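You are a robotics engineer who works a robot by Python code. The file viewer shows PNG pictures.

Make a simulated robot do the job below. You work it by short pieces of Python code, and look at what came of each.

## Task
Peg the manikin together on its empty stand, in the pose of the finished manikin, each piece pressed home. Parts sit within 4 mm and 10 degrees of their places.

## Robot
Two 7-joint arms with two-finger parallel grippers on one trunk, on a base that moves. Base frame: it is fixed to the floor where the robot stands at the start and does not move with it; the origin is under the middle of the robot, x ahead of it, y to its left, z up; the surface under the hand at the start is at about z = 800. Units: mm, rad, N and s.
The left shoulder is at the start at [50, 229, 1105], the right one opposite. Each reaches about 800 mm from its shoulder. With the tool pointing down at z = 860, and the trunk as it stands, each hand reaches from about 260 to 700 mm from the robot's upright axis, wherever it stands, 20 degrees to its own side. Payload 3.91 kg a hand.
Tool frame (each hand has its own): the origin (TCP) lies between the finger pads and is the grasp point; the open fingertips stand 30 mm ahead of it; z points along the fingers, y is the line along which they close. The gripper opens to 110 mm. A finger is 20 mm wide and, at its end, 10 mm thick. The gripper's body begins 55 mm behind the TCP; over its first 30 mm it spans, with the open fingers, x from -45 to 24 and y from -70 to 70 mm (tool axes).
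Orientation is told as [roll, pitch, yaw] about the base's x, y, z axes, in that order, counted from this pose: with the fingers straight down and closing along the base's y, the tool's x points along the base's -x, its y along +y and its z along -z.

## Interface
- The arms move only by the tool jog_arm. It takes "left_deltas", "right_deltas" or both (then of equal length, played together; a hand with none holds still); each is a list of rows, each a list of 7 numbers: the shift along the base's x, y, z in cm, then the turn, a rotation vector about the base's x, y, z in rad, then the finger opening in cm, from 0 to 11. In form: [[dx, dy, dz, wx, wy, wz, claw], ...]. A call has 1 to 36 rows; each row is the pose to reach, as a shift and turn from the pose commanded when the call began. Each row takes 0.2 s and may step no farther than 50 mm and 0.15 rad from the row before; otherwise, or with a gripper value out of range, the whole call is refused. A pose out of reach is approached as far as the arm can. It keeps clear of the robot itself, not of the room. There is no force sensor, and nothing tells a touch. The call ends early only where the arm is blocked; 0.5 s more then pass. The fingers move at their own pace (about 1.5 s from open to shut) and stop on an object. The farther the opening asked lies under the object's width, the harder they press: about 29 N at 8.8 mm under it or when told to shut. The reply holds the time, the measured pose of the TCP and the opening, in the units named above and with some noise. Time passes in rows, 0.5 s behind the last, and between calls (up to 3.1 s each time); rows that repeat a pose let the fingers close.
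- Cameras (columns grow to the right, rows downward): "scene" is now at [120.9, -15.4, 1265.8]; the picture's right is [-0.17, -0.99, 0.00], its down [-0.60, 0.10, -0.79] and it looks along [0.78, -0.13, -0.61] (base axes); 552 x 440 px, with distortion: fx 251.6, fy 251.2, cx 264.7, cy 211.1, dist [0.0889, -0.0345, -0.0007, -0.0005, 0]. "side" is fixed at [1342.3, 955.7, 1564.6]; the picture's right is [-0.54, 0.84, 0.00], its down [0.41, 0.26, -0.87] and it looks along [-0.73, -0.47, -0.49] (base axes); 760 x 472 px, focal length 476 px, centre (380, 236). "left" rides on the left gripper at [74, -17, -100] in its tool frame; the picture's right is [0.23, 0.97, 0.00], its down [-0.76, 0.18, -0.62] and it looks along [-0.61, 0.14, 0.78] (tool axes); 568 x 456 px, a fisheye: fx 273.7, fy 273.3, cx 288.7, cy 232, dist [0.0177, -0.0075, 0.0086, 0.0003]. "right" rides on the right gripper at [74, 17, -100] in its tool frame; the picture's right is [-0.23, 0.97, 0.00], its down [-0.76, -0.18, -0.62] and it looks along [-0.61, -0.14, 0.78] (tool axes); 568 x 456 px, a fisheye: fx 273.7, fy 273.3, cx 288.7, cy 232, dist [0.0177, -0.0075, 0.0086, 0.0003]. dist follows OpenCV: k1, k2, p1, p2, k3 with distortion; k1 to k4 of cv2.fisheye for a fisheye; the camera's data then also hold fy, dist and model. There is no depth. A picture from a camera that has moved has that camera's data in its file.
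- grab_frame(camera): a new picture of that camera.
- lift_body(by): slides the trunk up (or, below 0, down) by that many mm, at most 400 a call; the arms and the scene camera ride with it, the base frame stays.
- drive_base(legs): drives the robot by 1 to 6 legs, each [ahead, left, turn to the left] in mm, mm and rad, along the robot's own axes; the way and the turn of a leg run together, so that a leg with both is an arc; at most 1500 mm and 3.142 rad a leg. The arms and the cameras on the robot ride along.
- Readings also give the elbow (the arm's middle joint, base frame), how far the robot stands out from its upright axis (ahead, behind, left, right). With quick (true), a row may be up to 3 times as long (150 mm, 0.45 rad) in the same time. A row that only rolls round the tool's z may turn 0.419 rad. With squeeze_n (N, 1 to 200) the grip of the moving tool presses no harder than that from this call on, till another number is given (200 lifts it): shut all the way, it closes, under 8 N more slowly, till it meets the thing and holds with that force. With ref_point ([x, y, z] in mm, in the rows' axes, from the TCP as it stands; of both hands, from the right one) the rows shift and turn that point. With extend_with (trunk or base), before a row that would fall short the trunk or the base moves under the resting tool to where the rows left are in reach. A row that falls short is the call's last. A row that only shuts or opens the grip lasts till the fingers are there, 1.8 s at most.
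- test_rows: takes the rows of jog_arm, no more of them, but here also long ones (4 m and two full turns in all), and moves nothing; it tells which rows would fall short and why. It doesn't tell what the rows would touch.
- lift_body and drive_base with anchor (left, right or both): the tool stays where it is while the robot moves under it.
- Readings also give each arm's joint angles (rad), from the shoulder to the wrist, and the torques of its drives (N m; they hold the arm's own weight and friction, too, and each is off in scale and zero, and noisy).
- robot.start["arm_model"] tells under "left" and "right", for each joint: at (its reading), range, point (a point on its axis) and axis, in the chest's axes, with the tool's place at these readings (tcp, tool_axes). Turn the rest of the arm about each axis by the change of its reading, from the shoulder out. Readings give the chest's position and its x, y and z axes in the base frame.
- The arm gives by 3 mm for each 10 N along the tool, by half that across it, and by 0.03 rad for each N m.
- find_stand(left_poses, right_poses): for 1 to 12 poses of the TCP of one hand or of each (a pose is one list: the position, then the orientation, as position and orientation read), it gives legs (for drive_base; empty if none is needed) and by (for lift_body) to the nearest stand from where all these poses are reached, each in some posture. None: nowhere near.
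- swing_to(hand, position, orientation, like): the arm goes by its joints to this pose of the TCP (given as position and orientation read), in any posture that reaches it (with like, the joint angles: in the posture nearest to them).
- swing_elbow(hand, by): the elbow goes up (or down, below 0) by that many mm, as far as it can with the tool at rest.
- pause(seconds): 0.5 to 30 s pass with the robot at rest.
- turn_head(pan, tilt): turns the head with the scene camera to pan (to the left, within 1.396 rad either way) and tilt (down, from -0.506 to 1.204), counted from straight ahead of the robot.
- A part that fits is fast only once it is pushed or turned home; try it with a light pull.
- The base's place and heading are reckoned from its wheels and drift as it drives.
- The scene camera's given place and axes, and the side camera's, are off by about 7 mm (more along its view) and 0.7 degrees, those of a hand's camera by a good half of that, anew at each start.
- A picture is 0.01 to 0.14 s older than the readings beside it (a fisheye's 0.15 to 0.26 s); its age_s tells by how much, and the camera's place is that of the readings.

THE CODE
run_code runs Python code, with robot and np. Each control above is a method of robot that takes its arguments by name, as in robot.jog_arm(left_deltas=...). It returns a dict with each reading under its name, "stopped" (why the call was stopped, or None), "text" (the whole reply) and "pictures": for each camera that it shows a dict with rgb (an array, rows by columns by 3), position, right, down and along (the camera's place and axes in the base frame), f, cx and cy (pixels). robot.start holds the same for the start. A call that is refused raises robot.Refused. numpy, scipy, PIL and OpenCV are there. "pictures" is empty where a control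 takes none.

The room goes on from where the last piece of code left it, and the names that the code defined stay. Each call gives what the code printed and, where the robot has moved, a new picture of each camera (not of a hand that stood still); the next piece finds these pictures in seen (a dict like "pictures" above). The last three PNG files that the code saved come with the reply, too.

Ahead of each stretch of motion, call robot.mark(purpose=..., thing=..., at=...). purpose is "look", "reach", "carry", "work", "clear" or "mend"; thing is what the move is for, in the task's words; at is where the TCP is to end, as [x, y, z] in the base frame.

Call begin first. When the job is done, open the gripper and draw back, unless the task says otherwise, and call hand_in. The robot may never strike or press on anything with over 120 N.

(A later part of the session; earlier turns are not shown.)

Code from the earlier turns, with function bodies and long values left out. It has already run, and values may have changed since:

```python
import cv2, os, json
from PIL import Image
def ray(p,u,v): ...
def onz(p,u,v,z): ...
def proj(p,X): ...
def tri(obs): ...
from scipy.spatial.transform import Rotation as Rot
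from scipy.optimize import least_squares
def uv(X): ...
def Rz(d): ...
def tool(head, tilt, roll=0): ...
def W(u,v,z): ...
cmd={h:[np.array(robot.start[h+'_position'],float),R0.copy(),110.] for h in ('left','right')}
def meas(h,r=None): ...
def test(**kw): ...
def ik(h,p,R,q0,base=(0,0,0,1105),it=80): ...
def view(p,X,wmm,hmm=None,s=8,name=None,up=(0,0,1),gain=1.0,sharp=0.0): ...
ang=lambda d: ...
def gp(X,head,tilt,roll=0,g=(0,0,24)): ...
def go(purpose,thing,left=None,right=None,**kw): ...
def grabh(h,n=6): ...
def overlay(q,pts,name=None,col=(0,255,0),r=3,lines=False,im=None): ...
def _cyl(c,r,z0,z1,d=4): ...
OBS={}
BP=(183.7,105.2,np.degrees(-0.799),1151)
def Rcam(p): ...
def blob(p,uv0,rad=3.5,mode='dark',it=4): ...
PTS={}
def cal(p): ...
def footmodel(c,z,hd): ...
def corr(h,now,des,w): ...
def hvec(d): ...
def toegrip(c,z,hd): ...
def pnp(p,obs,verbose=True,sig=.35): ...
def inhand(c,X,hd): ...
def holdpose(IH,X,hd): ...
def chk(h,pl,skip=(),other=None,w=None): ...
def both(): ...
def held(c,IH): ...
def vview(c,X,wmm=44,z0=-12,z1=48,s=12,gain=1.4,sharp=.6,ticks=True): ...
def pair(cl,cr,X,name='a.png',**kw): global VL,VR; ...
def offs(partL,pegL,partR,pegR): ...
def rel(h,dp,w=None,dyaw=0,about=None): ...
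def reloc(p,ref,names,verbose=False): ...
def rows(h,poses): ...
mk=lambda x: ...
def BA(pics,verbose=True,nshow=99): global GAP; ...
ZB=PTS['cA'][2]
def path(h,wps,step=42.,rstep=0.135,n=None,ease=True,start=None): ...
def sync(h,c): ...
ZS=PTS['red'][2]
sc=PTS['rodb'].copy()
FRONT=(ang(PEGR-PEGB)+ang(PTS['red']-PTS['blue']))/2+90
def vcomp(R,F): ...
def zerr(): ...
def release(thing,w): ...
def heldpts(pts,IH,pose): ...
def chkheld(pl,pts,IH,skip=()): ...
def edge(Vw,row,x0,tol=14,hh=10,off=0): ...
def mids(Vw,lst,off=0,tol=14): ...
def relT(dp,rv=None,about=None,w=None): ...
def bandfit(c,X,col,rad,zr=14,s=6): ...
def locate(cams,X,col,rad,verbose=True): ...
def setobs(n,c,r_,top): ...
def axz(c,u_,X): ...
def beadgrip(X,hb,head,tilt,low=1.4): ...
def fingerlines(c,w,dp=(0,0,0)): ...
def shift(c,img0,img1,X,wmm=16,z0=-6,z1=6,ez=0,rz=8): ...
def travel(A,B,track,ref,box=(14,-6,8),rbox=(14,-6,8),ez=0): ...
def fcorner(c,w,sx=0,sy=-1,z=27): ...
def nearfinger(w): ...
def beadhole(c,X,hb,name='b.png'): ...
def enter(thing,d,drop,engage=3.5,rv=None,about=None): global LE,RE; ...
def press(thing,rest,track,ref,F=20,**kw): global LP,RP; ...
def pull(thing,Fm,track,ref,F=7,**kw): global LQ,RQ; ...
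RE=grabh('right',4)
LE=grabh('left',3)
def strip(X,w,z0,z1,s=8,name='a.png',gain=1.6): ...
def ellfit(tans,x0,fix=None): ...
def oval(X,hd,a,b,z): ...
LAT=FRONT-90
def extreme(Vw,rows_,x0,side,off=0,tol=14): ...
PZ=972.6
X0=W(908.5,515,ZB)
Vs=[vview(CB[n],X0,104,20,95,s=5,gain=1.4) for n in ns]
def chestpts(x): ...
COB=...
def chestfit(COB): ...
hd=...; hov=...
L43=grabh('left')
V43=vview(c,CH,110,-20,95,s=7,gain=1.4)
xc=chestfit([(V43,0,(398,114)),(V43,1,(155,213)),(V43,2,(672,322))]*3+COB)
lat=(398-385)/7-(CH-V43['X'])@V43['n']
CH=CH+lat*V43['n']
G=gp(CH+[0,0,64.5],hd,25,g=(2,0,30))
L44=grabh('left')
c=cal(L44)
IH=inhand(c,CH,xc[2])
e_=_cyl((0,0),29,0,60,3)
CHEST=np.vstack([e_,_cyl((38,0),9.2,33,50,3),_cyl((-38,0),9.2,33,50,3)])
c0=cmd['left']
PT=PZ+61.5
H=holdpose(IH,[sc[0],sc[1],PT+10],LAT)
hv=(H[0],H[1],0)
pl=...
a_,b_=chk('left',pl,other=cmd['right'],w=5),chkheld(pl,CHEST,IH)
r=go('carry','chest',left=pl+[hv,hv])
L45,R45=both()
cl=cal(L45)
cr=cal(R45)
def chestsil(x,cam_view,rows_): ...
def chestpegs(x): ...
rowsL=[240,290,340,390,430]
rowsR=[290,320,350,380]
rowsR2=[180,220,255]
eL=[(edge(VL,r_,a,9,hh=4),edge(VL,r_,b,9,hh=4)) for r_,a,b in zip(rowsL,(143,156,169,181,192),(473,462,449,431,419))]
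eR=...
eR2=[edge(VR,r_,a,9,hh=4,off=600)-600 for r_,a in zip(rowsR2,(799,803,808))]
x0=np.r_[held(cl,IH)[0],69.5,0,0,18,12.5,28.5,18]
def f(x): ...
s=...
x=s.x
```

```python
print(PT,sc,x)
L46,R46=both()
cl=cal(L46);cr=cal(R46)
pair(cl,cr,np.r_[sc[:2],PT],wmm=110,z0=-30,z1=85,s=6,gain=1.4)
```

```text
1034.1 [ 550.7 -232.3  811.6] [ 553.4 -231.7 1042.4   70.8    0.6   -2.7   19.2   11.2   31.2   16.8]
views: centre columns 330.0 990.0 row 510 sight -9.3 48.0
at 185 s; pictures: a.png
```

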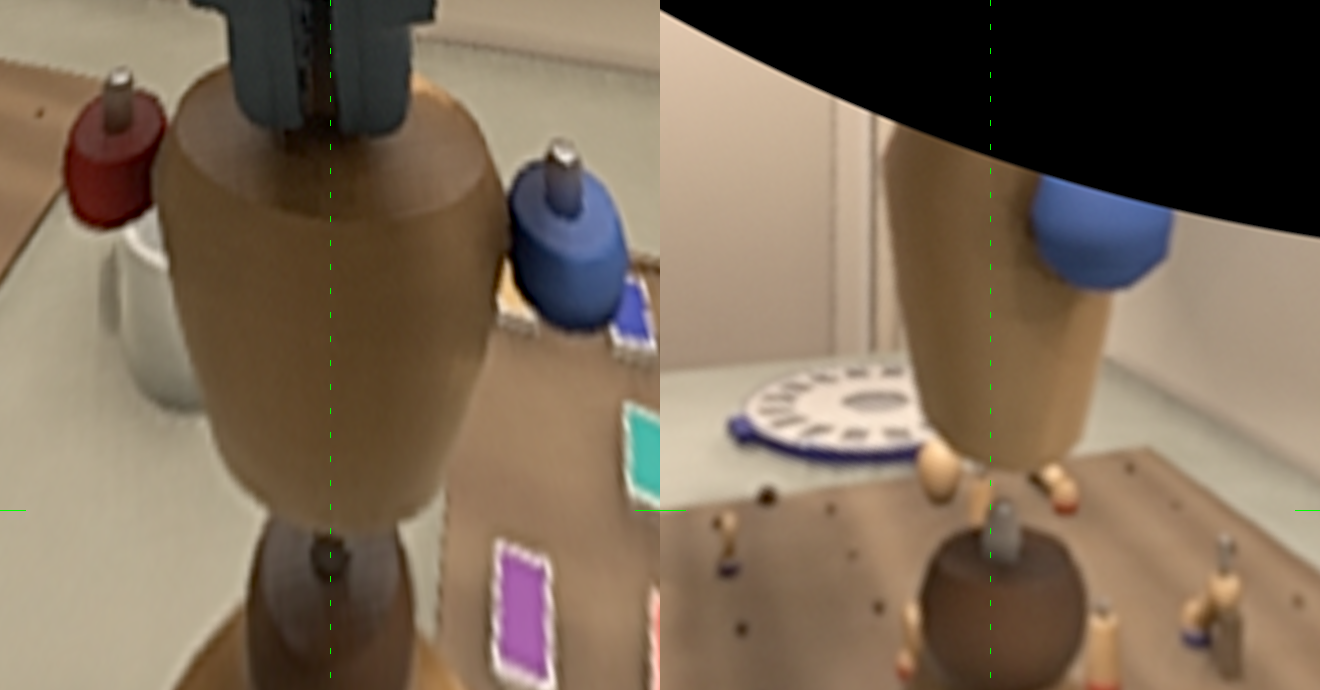

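```python
def cpt(Vw,u,v,off=0): # ray through a view pixel
    return Vw['X']+Vw['n']*(u-off-Vw['w']/2)/Vw['s']+np.array([0,0,Vw['z1']-v/Vw['s']])
qb=view(cr,cpt(VR,1102,222,660),50,50,s=12,gain=1.4,sharp=.5)
ql=view(cl,cpt(VL,567,235),50,50,s=12,gain=1.6,sharp=.5)
qr=view(cl,cpt(VL,117,150),50,50,s=12,gain=1.6,sharp=.5)
Image.fromarray(np.hstack([qr['rgb'],ql['rgb'],qb['rgb']])).save('a.png')
mids(VR,[(300,898,1110),(330,902,1106),(360,906,1100),(390,910,1092),(415,914,1086),(600,920,1086),(570,923,1083),(545,983,1020)],off=660,tol=10)
mids(VL,[(330,182,492),(370,193,478),(410,207,462),(450,217,447),(620,246,414),(660,249,410)],tol=10)
print(cl['position'],cr['position'],IH)
```

```text
row 300: 896.5 1111.6 mid 1004.1 width 35.8
row 330: 905.6 1106.1 mid 1005.8 width 33.4
row 360: 910.3 1097.2 mid 1003.8 width 31.1
row 390: 916.3 1092.0 mid 1004.1 width 29.3
row 415: 921.1 1086.4 mid 1003.8 width 27.5
row 600: 918.7 1086.4 mid 1002.6 width 27.9
row 570: 926.0 1079.4 mid 1002.7 width 25.6
row 545: 982.0 1019.2 mid 1000.6 width 6.2
row 330: 181.4 491.0 mid 336.2 width 51.6
row 370: 192.3 481.6 mid 336.9 width 48.2
row 410: 207.1 465.2 mid 336.1 width 43.0
row 450: 217.4 447.4 mid 332.4 width 38.3
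row 620: 246.2 414.5 mid 330.4 width 28.0
row 660: 248.4 411.5 mid 329.9 width 27.2
[ 435.3 -213.5 1197. ] [ 428.9 -367.7 1109.9] (array([28.4, -1.7, 88.5]), array([[-0.1,  0.9, -0.4],
       [ 1. ,  0.1,  0. ],
       [ 0. , -0.4, -0.9]]))
at 185 s; pictures: a.png
```

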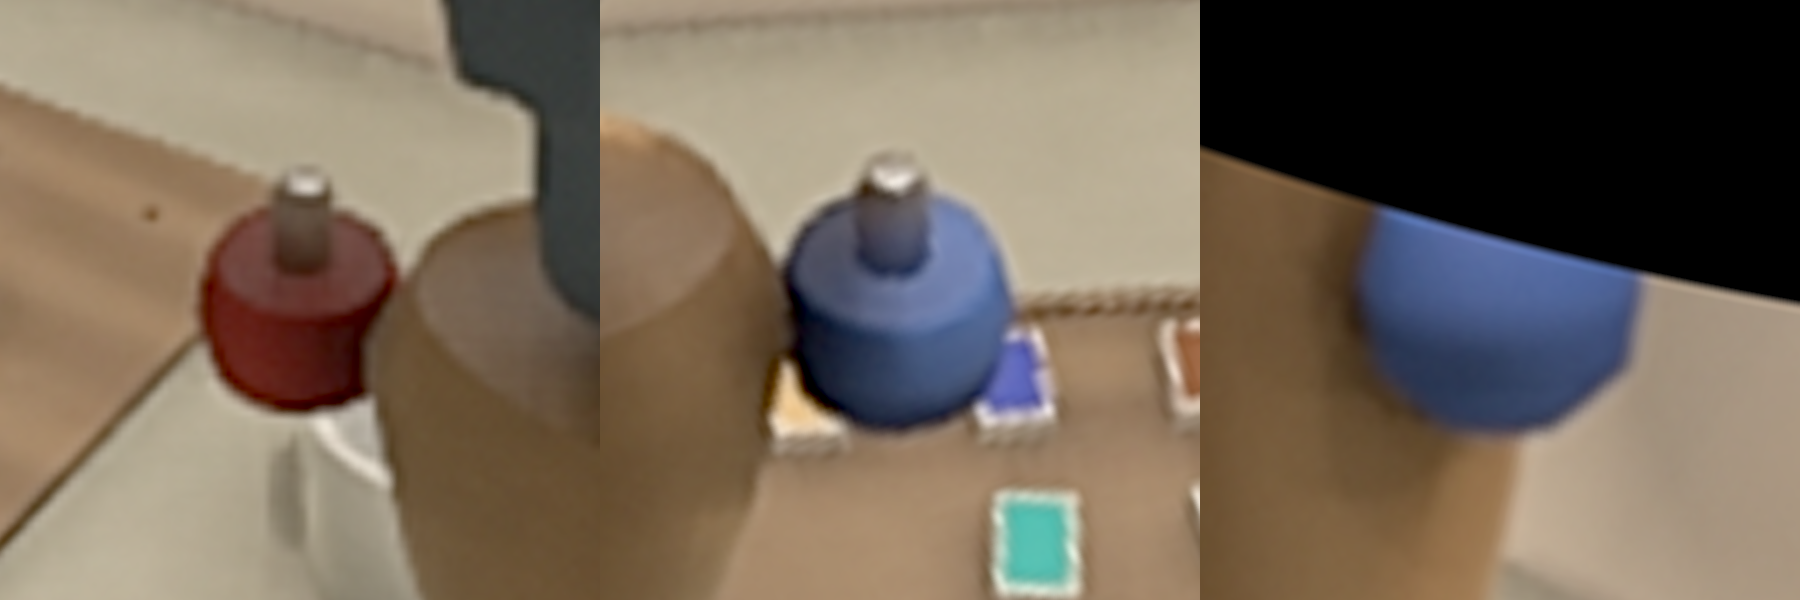

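```python
Xb,e=tri([(ql,299,305),(qb,300,290)]);print('blue ball',Xb,e)
for dz in (0,):
    tb=onz(ql,291,178,Xb[2]+15);tr_=onz(qr,304,185,Xb[2]+15);print(tb,tr_,np.linalg.norm(tb-tr_),ang(tr_-tb),(tb+tr_)/2)
    rb=onz(ql,293,257,Xb[2]+6.5);rr=onz(qr,301,260,Xb[2]+6.5);print(rb,rr,np.linalg.norm(rb-rr),ang(rr-rb),(rb+rr)/2)
print('neck by hand',cl['tcp']+cl['Rt']@np.array([0,0,24.]),held(cl,IH))
pg,_=tri([(VL,330,560),(VR,1001.5-660,560)]);print('peg',pg)
# outline fit at level
for rowL,rowR in ((None,None),):
    pass
print(cpt(VL,330,510),cpt(VR,1002.6,510,660))
A=np.array([VL['n'][:2],VR['n'][:2]]);print('waist ball axis',np.r_[sc[:2]]+np.linalg.solve(A,[0.1/6,12.6/6]))
```

```text
blue ball [ 538.  -268.  1087.5] [0.9, 0.9]
[ 534.9 -265.6 1102.5] [ 561.2 -197.  1102.5] 73.4711729067151 69.0 [ 548.1 -231.3 1102.5]
[ 535.7 -266.1 1094. ] [ 561.9 -196.7 1094. ] 74.24784607847207 69.3 [ 548.8 -231.4 1094. ]
neck by hand [ 549.2 -231.4 1114.2] (array([ 550.2, -233.4, 1043.7]), 69.4)
peg [ 552.1 -232.8 1025. ]
[ 550.7 -232.3 1034.1] [ 552.3 -233.8 1034.1]
waist ball axis [ 553.2 -232.8]
at 185 s; pictures: none, as the robot has not moved
```

```python
def azx(obs):
    A=[];b=[]
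    for p,u,v in obs:
        o,d=ray(p,u,v);n=np.array([d[1],-d[0]]);n/=np.linalg.norm(n);A.append(n);b.append(n@o[:2])
    return np.linalg.lstsq(np.array(A),np.array(b),rcond=None)[0]
Bb=azx([(ql,298,300),(qb,300,290)]);Wb=azx([(VL,330.1,620),(VR,1002.6-660,600)])
print('blue ball',Bb,'waist',Wb,'shoulder mid',Bb+37.5*hvec(69.3)[:2])
print('z of blue ball by left',axz(ql,298,305,Bb) if False else None)
o,d=ray(ql,298,305);t=np.linalg.norm(Bb-o[:2])/np.linalg.norm(d[:2]);print(o+d*t)
o,d=ray(qb,300,290);t=np.linalg.norm(Bb-o[:2])/np.linalg.norm(d[:2]);print(o+d*t)
o,d=ray(ql,291,178);t=np.linalg.norm(Bb-o[:2])/np.linalg.norm(d[:2]);print('tip',o+d*t)
for z in (1098,1099,1100,1101):
    tb=onz(ql,291,178,z);tr_=onz(qr,304,185,z);print(z,tb,tr_,np.linalg.norm(tb-tr_).round(1),ang(tr_-tb),(tb+tr_)/2)
print(cl['Rt'],cmd['left'][1],Rot.from_matrix(cl['Rt']@cmd['left'][1].T).as_rotvec(degrees=True))
```

```text
blue ball [ 538.8 -268.2] waist [ 553.2 -232.8] shoulder mid [ 552.  -233.1]
z of blue ball by left None
[ 538.8 -268.2 1085.5]
[ 538.8 -268.2 1088.1]
tip [ 539.  -267.7 1098.6]
1098 [ 539.6 -268.1 1098. ] [ 567.2 -196.2 1098. ] 76.9 69.0 [ 553.4 -232.1 1098. ]
1099 [ 538.6 -267.5 1099. ] [ 565.8 -196.4 1099. ] 76.2 69.0 [ 552.2 -232.  1099. ]
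1100 [ 537.5 -267.  1100. ] [ 564.5 -196.6 1100. ] 75.4 69.0 [ 551.  -231.8 1100. ]
1101 [ 536.5 -266.4 1101. ] [ 563.2 -196.7 1101. ] 74.6 69.0 [ 549.8 -231.6 1101. ]
[[-0.9  0.3  0.4]
 [ 0.2  1.  -0.1]
 [-0.4  0.  -0.9]] [[-0.9  0.3  0.4]
 [ 0.2  1.  -0.1]
 [-0.4  0.  -0.9]] [-0.3  0.2 -0.3]
at 185 s; pictures: none, as the robot has not moved
```

```python
d=offs(332.5,330,1001.8,1001.5);print(d)
ab=np.array([553,-233,1042.5])-cl['tcp']
e=enter('chest',d,9.0,engage=3,rv=np.radians([0,1.1,.4]),about=ab)
pair(cal(LE),cal(RE),np.r_[sc[:2],PT],wmm=110,z0=-30,z1=85,s=6,gain=1.4)
```

```text
[-0.3 -0.4  0. ]
left at [ 542.3 -228.2 1127.2] err [ 0.7 -0.2  2.6] rot [-0.09, -0.02, -0.07] w 4.5 chest z 1149.5 t 185.8
 entry lag [1.1 0.1 2.8] [12.98, 1.17, 4.71, -2.97, -0.08, 0.06, 0.09]
views: centre columns 330.0 990.0 row 510 sight -9.3 47.9
at 186 s; pictures: scene, left, side, a.png
```

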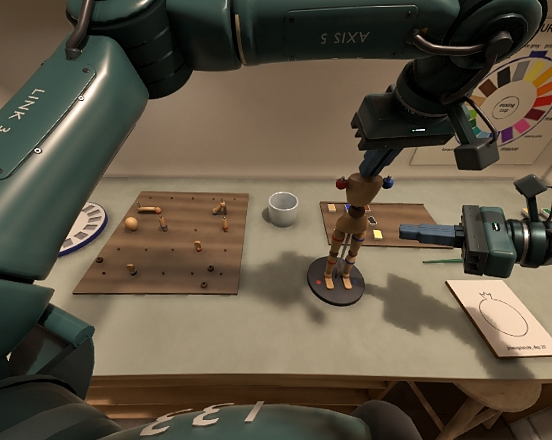

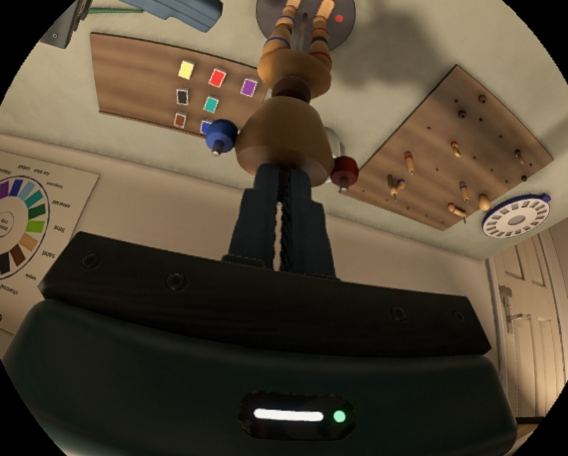

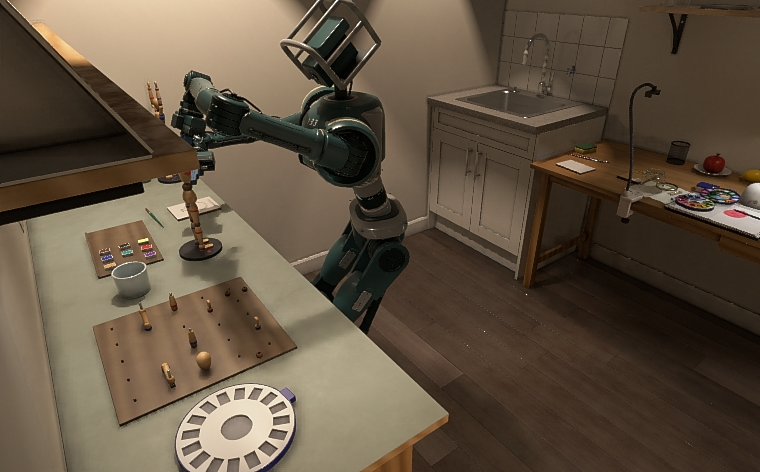

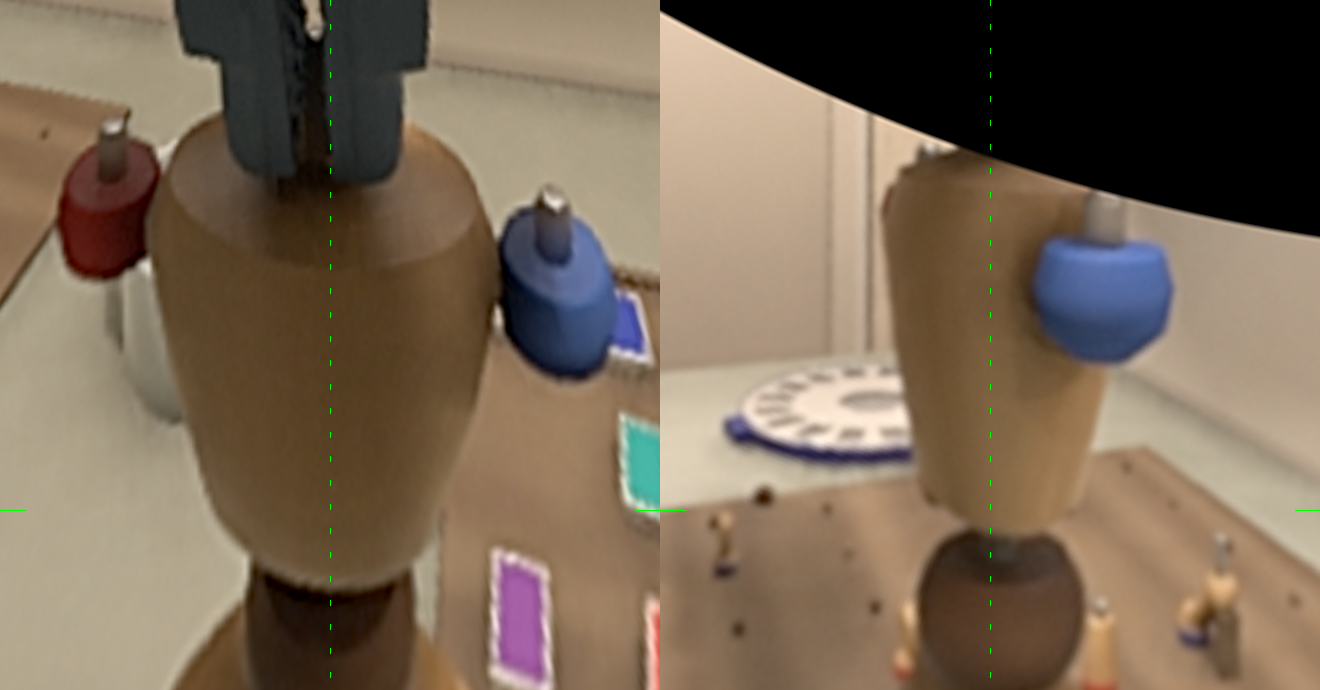

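```python
mids(VR,[(380,905,1106),(410,908,1100),(440,912,1093),(470,916,1086),(600,920,1086),(570,923,1083)],off=660,tol=10)
mids(VL,[(380,172,482),(420,183,468),(460,197,455),(500,207,440),(620,246,414),(660,249,410)],tol=10)
cl2=cal(LE);cr2=cal(RE)
q1=view(cl2,np.r_[553,-233,PT-2],50,50,s=12,gain=1.8,sharp=.6);q2=view(cr2,np.r_[553,-233,PT-2],50,50,s=12,gain=1.8,sharp=.6)
q3=view(cr,np.r_[553,-233,PT-2],50,50,s=12,gain=1.8,sharp=.6)
Image.fromarray(np.hstack([q1['rgb'],q2['rgb'],q3['rgb']])).save('a.png')
print(zerr(),zerr(),zerr())
```

```text
row 380: 901.1 1103.8 mid 1002.4 width 33.8
row 410: 906.4 1098.6 mid 1002.5 width 32.0
row 440: 910.5 1091.7 mid 1001.1 width 30.2
row 470: 918.3 1079.3 mid 998.8 width 26.8
row 600: 916.4 1084.0 mid 1000.2 width 27.9
row 570: 923.1 1077.4 mid 1000.2 width 25.7
row 380: 176.1 480.6 mid 328.4 width 50.8
row 420: 187.6 471.1 mid 329.4 width 47.2
row 460: 197.1 455.3 mid 326.2 width 43.0
row 500: 208.9 435.2 mid 322.1 width 37.7
row 620: 245.9 415.3 mid 330.6 width 28.2
row 660: 248.6 411.5 mid 330.1 width 27.2
[ 0.7 -0.2  2.6] [ 0.7 -0.2  2.6] [ 0.7 -0.2  2.6]
at 186 s; pictures: a.png
```

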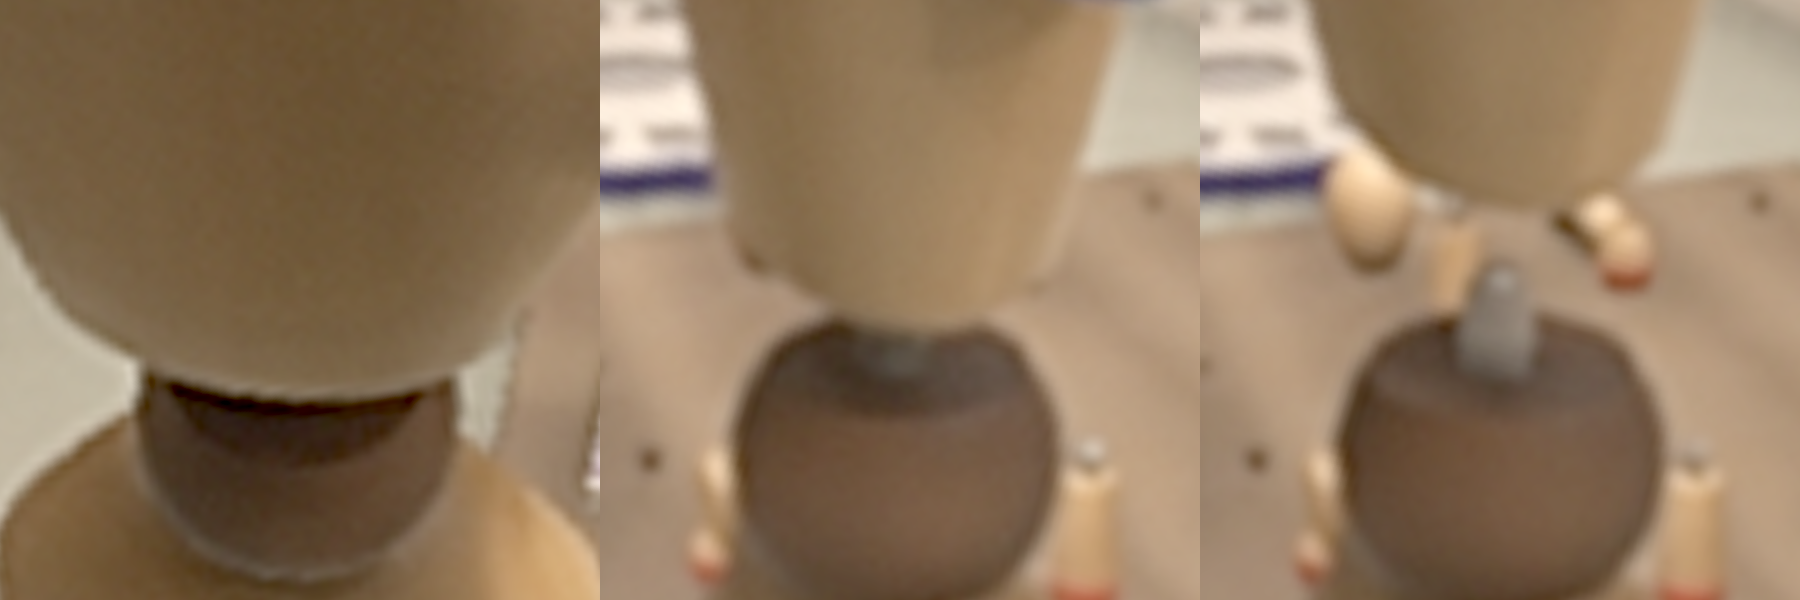

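```python
def rim(c,a,b,hd,z,n=60):
    t=np.linspace(0,2*np.pi,n+1);e1=hvec(hd);e2=hvec(hd+90)
    return np.array([c[0],c[1],z])+np.outer(a*np.cos(t),e1)+np.outer(b*np.sin(t),e2)
def flat(c,X,z,wmm=60,s=10,gain=1.8):
    """top view of the level plane z; up = away from FRONT, right = blue side"""
    n=int(wmm*s);uu,vv=np.meshgrid((np.arange(n)-n/2)/s,(n/2-np.arange(n))/s)
    e1=-hvec(LAT);e2=-hvec(FRONT)
    P=np.array([X[0],X[1],z])+uu.reshape(-1,1)*e1+vv.reshape(-1,1)*e2
    m=proj(c,P).astype(np.float32).reshape(n,n,2);src=c['rgb'].astype(np.float32);src=src+.6*(src-cv2.GaussianBlur(src,(0,0),1.2))
    im=cv2.remap(src,m[...,0],m[...,1],cv2.INTER_CUBIC);im=np.clip(255*(np.clip(im,0,255)/255)**(1/gain),0,255).astype(np.uint8)
    for y in range(0,n,20): cv2.line(im,(n//2,y),(n//2,y+4),(0,255,0),1);cv2.line(im,(y,n//2),(y+4,n//2),(0,255,0),1)
    return im
Wb=np.array([553.2,-232.8])
Image.fromarray(np.hstack([flat(cl,Wb,1043),flat(cl2,Wb,1034.5)])).save('a.png')
for P_ in (L46,LE): print(blob(P_,(217.5,152),2.5,'bright'),blob(P_,(343.5,190),2.5,'bright'))
Image.fromarray(np.hstack([cv2.resize(P_['rgb'][40:220,190:380],None,fx=4,fy=4,interpolation=cv2.INTER_CUBIC) for P_ in (L46,LE)])).save('b.png')
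```

```text
[215.  152.5] [343.  188.6]
[215.  152.4] [343.3 188.7]
at 186 s; pictures: a.png, b.png
```

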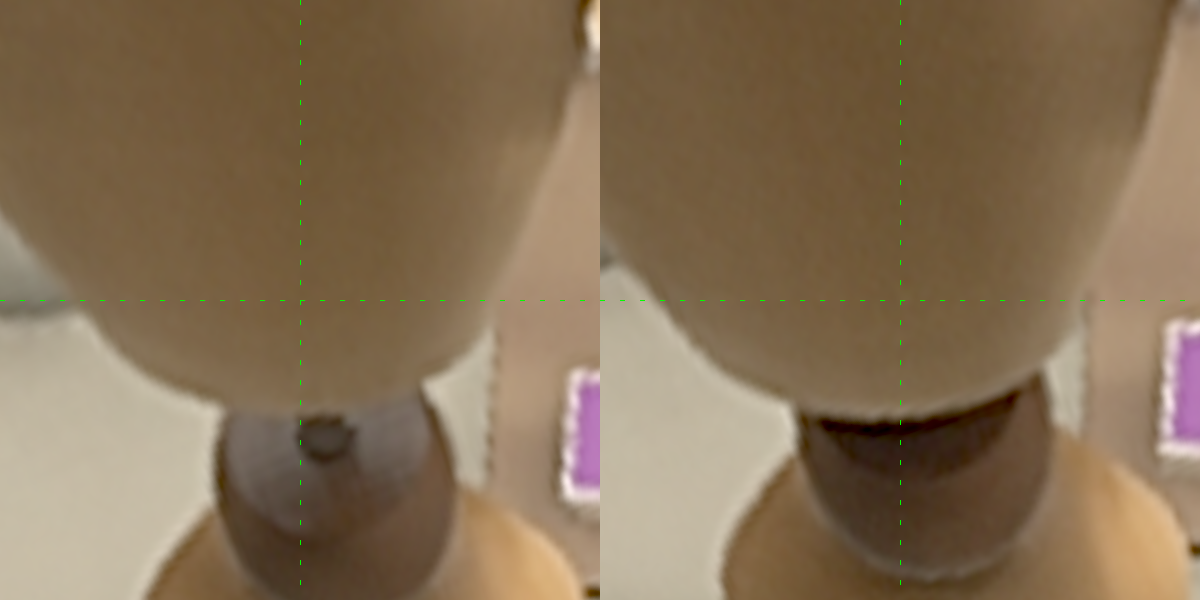

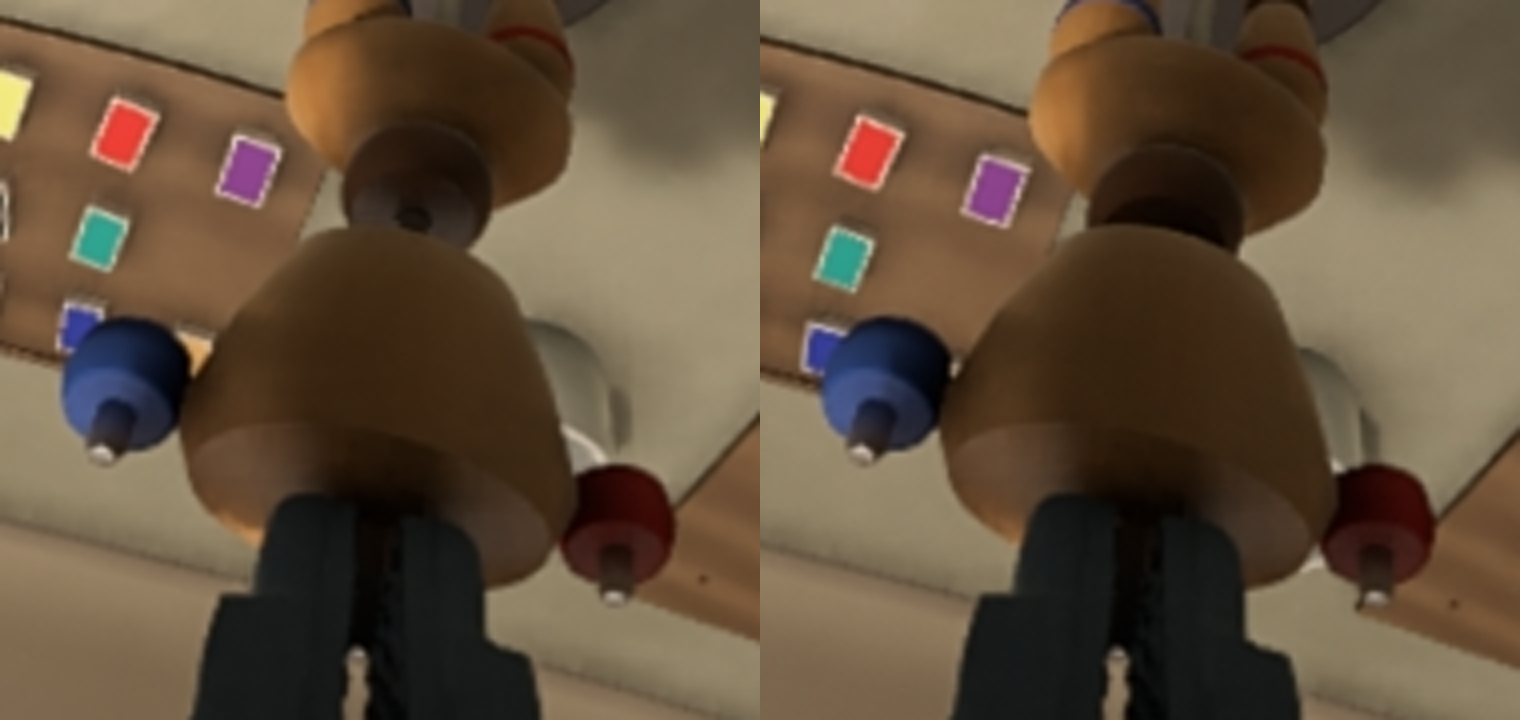

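```python
a=rel('left',[-0.7,-1.7,4.0])
r=go('mend','chest',left=[rel('left',[0,-0.2,3.4]),a,a])
L47,R47=both();cl=cal(L47);cr=cal(R47)
pair(cl,cr,np.r_[sc[:2],PT],wmm=110,z0=-30,z1=85,s=6,gain=1.4)
mR=mids(VR,[(380,905,1106),(410,908,1100),(440,912,1093),(600,920,1086),(570,923,1083)],off=660,tol=10)
mL=mids(VL,[(620,246,414),(660,249,410)],tol=10)
Wb=azx([(VL,np.mean(mL),620),(VR,np.mean(mR[3:])-660,600)]);print(Wb)
Image.fromarray(np.hstack([flat(cl,Wb,1035.5),flat(cr,Wb,1035.5)])).save('b.png')
```

```text
left at [ 542.6 -229.6 1128.5] err [ 1.7  0.1 -0.1] rot [0.08, -0.01, -0.17] w 4.5 chest z 1149.3 t 186.6
views: centre columns 330.0 990.0 row 510 sight -8.5 48.0
row 380: 905.1 1104.5 mid 1004.8 width 33.2
row 410: 910.0 1098.9 mid 1004.5 width 31.5
row 440: 915.7 1091.2 mid 1003.5 width 29.2
row 600: 917.4 1084.9 mid 1001.1 width 27.9
row 570: 923.9 1078.2 mid 1001.0 width 25.7
row 620: 248.0 417.1 mid 332.6 width 28.2
row 660: 251.9 411.8 mid 331.9 width 26.7
[ 552.6 -233. ]
at 187 s; pictures: scene, side, a.png, b.png
```

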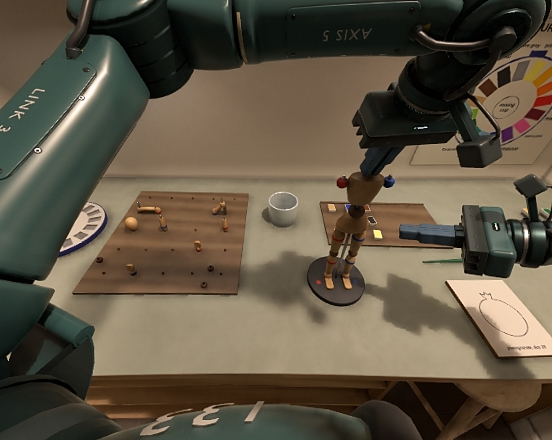

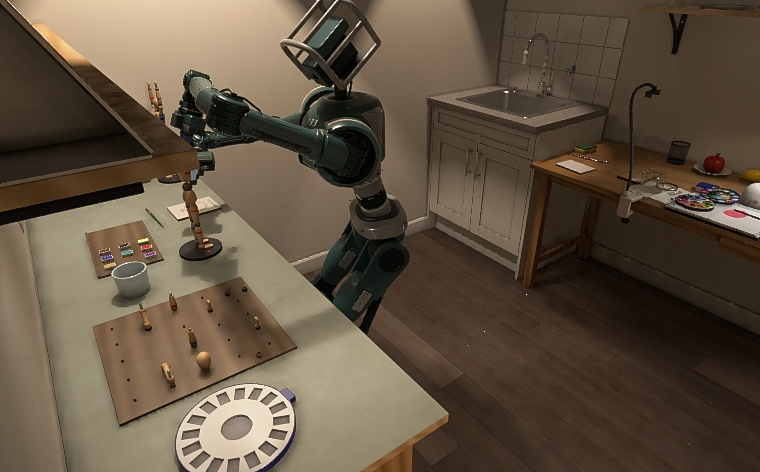

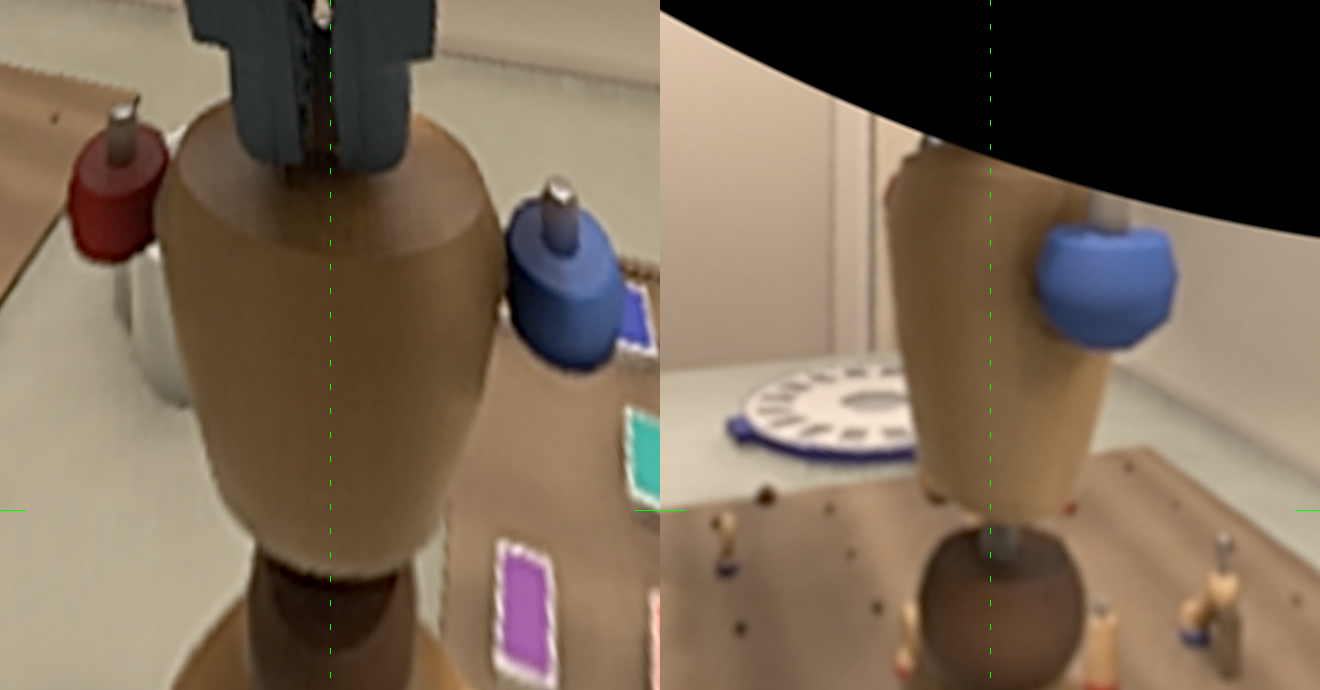

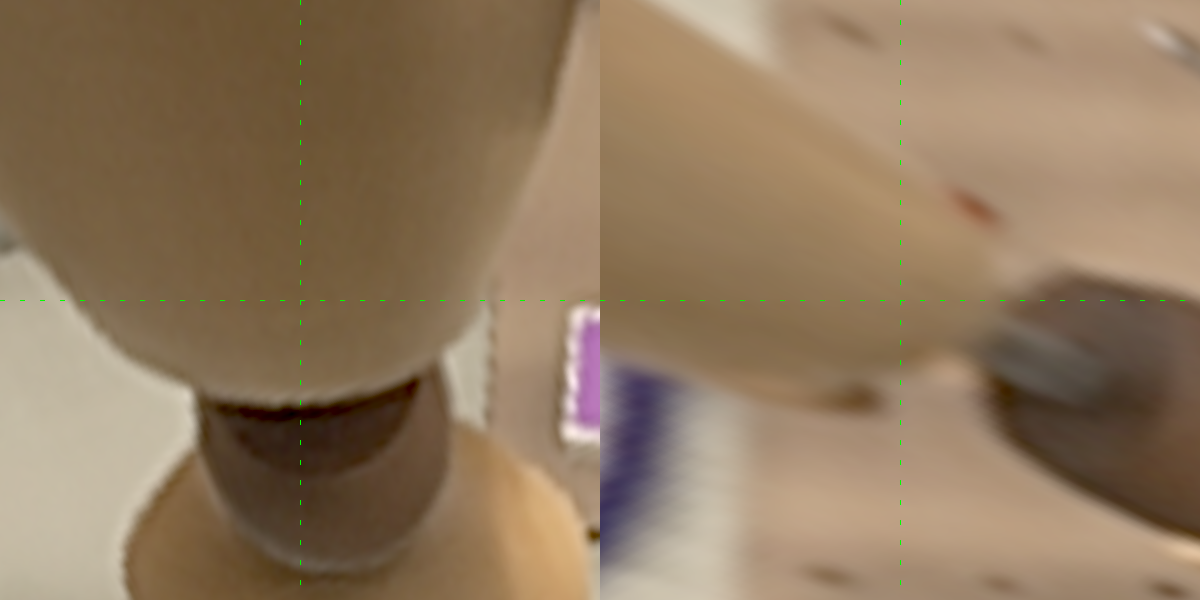

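```python
e0=zerr()
dd=np.array([-1.1,-1.2,0])
pl=[rel('left',dd+[0,0,-z]) for z in (0.2,1.2,4.2,4.7,4.7)]
r=go('work','chest',left=pl);print(zerr()-e0,r['left_joint torques'])
RE=grabh('right',4);LE=grabh('left',3)
pair(cal(LE),cal(RE),np.r_[sc[:2],PT],wmm=110,z0=-30,z1=85,s=6,gain=1.4)
```

```text
left at [ 540.7 -232.  1124.9] err [ 0.9 -1.1  1. ] rot [0.2, -0.16, -0.1] w 4.5 chest z 1149.3 t 187.7
[-0.8 -1.2  1.1] [14.23, 2.3, 6.41, -2.91, -0.26, -0.1, -0.01]
views: centre columns 330.0 990.0 row 510 sight -7.2 48.0
at 188 s; pictures: scene, left, side, a.png
```

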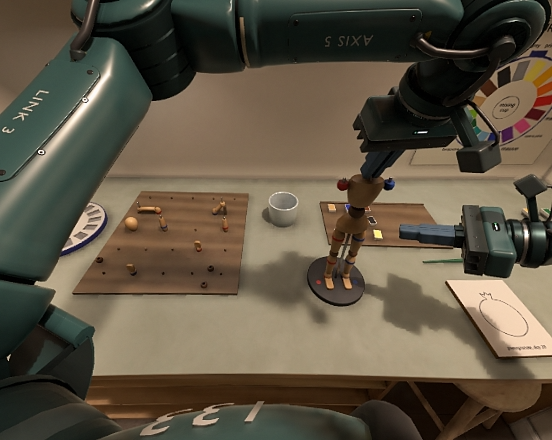

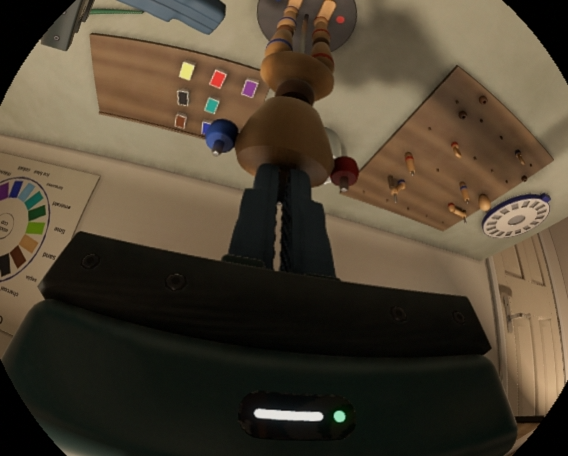

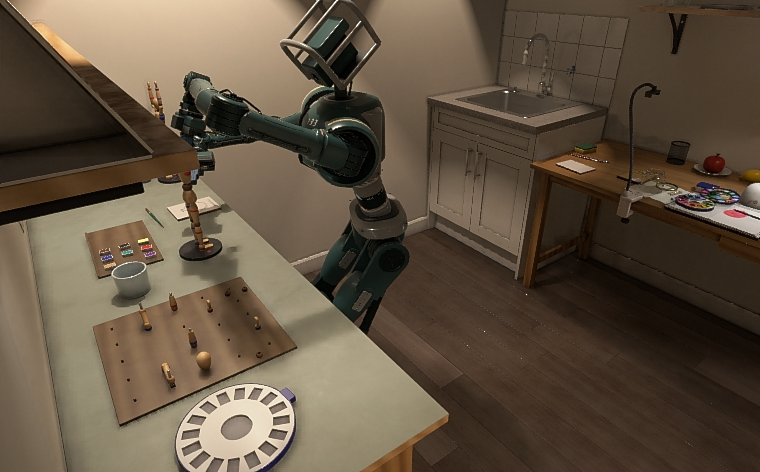

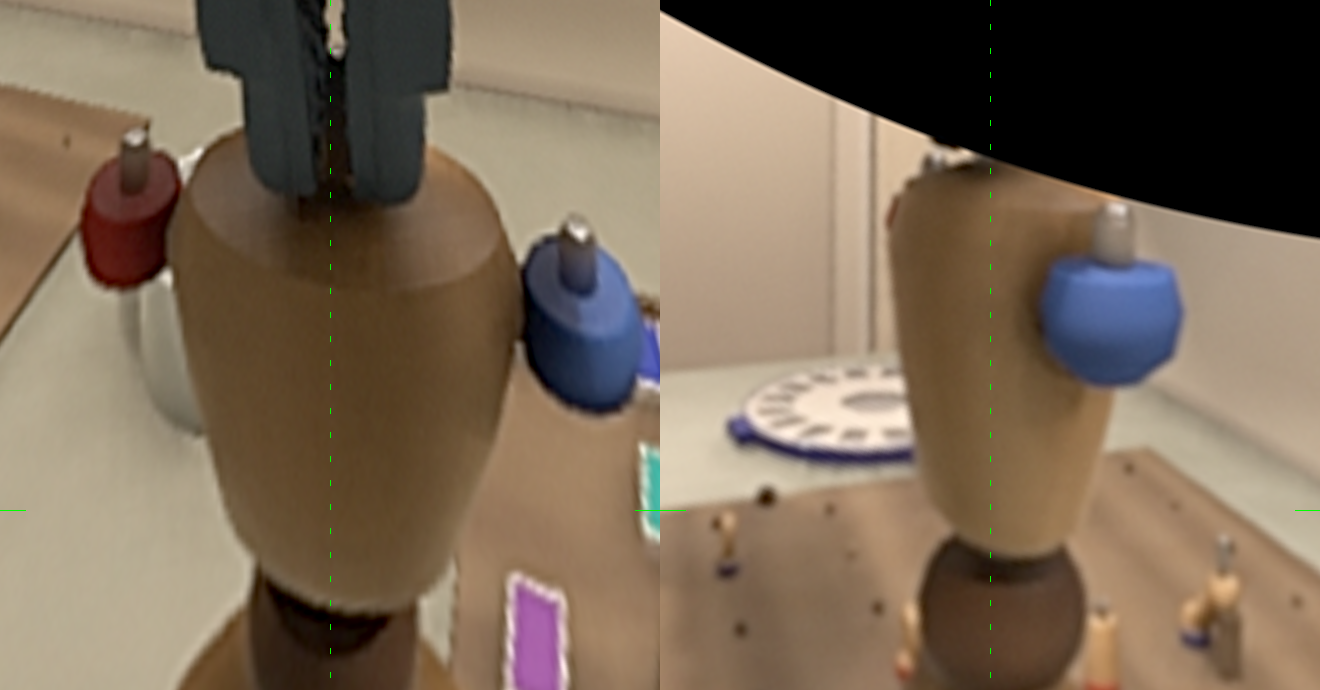

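```python
def press(thing,rest,track,ref,F=20,rv=None,about=None,dxy=(0,0),**kw):
    global RP,LP
    R=cmd['left'][1];z0=meas('left')[0][2];k=vcomp(R,1);dd=np.array([dxy[0],dxy[1],0.])
    n=max(1,int(np.ceil(rest/7)))
    pl=[relT(dd+[0,0,-rest*(i+1)/n],rv,about) for i in range(n)]+[relT(dd+k*F*q+[0,0,-rest],rv,about) for q in (.7,1,1)]
    r=go('work',thing,left=pl);RP=grabh('right',4);LP=grabh('left',3)
    dz,qual=travel(RE,RP,track,ref,ez=-round(rest),**kw);dh=meas('left')[0][2]-z0
    use=dz if (qual>.9 and abs(dz-dh)<3) else dh
    Fm=(rest-k[2]*F+use)/-k[2];print(' pressed: part',round(dz,1),'hand',round(dh,1),'of',round(-rest,1),'force about',round(Fm),r['left_joint torques'])
    return Fm,use
trk=np.r_[Bb[0]+.5,Bb[1]-1,1076.];ref=np.r_[553,-233,1005.]
ab=np.array([553,-233,1031.])-meas('left')[0]
Fm,dz=press('chest',5.0,trk,ref,F=20,rv=np.radians(-0.8)*-hvec(FRONT),about=ab,box=(12,-10,14),rbox=(18,-12,12))
pair(cal(LP),cal(RP),np.r_[sc[:2],PT],wmm=110,z0=-30,z1=85,s=6,gain=1.4)
```

```text
left at [ 540.7 -229.3 1119. ] err [-0.7  0.6  5.6] rot [-0.23, -0.43, -0.21] w 4.5 chest z 1149.3 t 188.6
  part (-0.24, -6.3, 0.98) reference (0.78, -0.28, 0.99) -> moved up -6.02
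 pressed: part -6.0 hand -5.9 of -5.0 force about 16 [10.1, 1.95, 3.35, -2.58, -0.05, -0.27, 0.16]
views: centre columns 330.0 990.0 row 510 sight -9.1 47.5
at 189 s; pictures: scene, left, side, a.png
```

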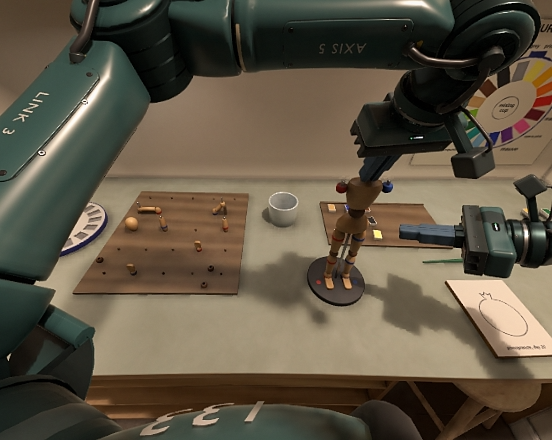

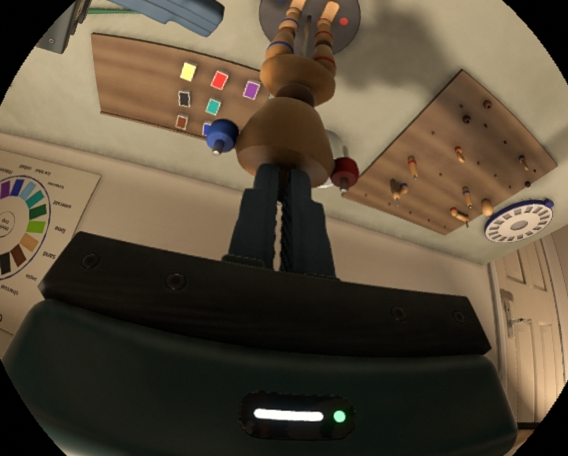

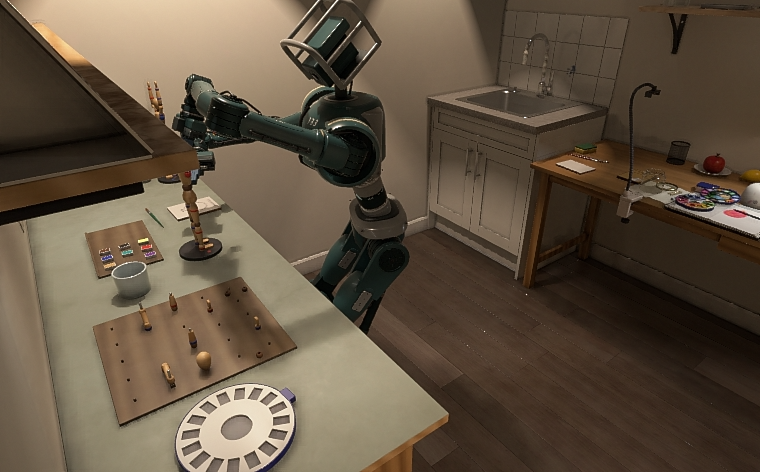

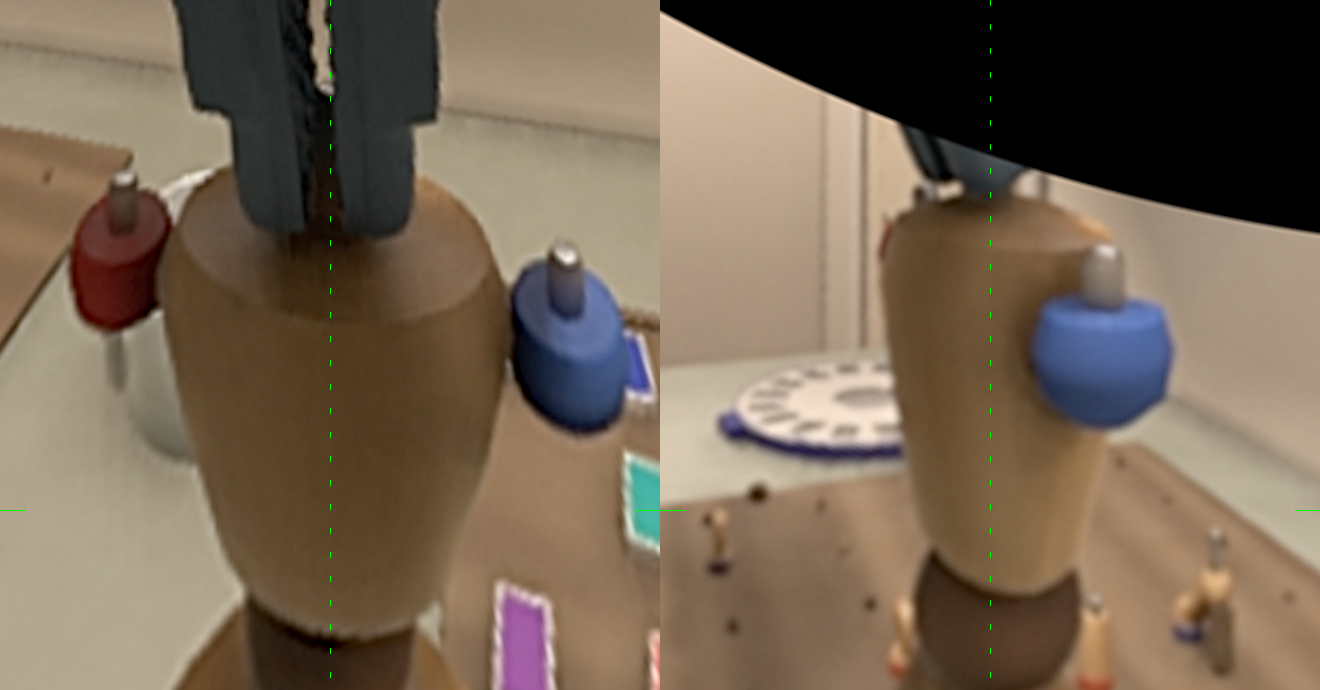

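```python
trk=np.r_[Bb[0]+.5,Bb[1]-1,1070.]
up=pull('chest',18,trk,ref,F=9,box=(12,-10,14),rbox=(18,-12,12))
strip(np.r_[sc[:2],PT],70,-35,60,s=5)
```

```text
left at [ 541.  -229.3 1119.2] err [ 1.1  0.2 -1.7] rot [0.21, 0.05, -0.19] w 4.5 chest z 1148.6 t 189.5
 pull: hand rose 0.2 [17.5, 3.67, 8.33, -3.92, -1.18, 0.15, 0.25]
  part (-0.9, 0.67, 1.0) reference (-1.02, 0.52, 0.99) -> moved up 0.15
at 190 s; pictures: scene, side, a.png
```

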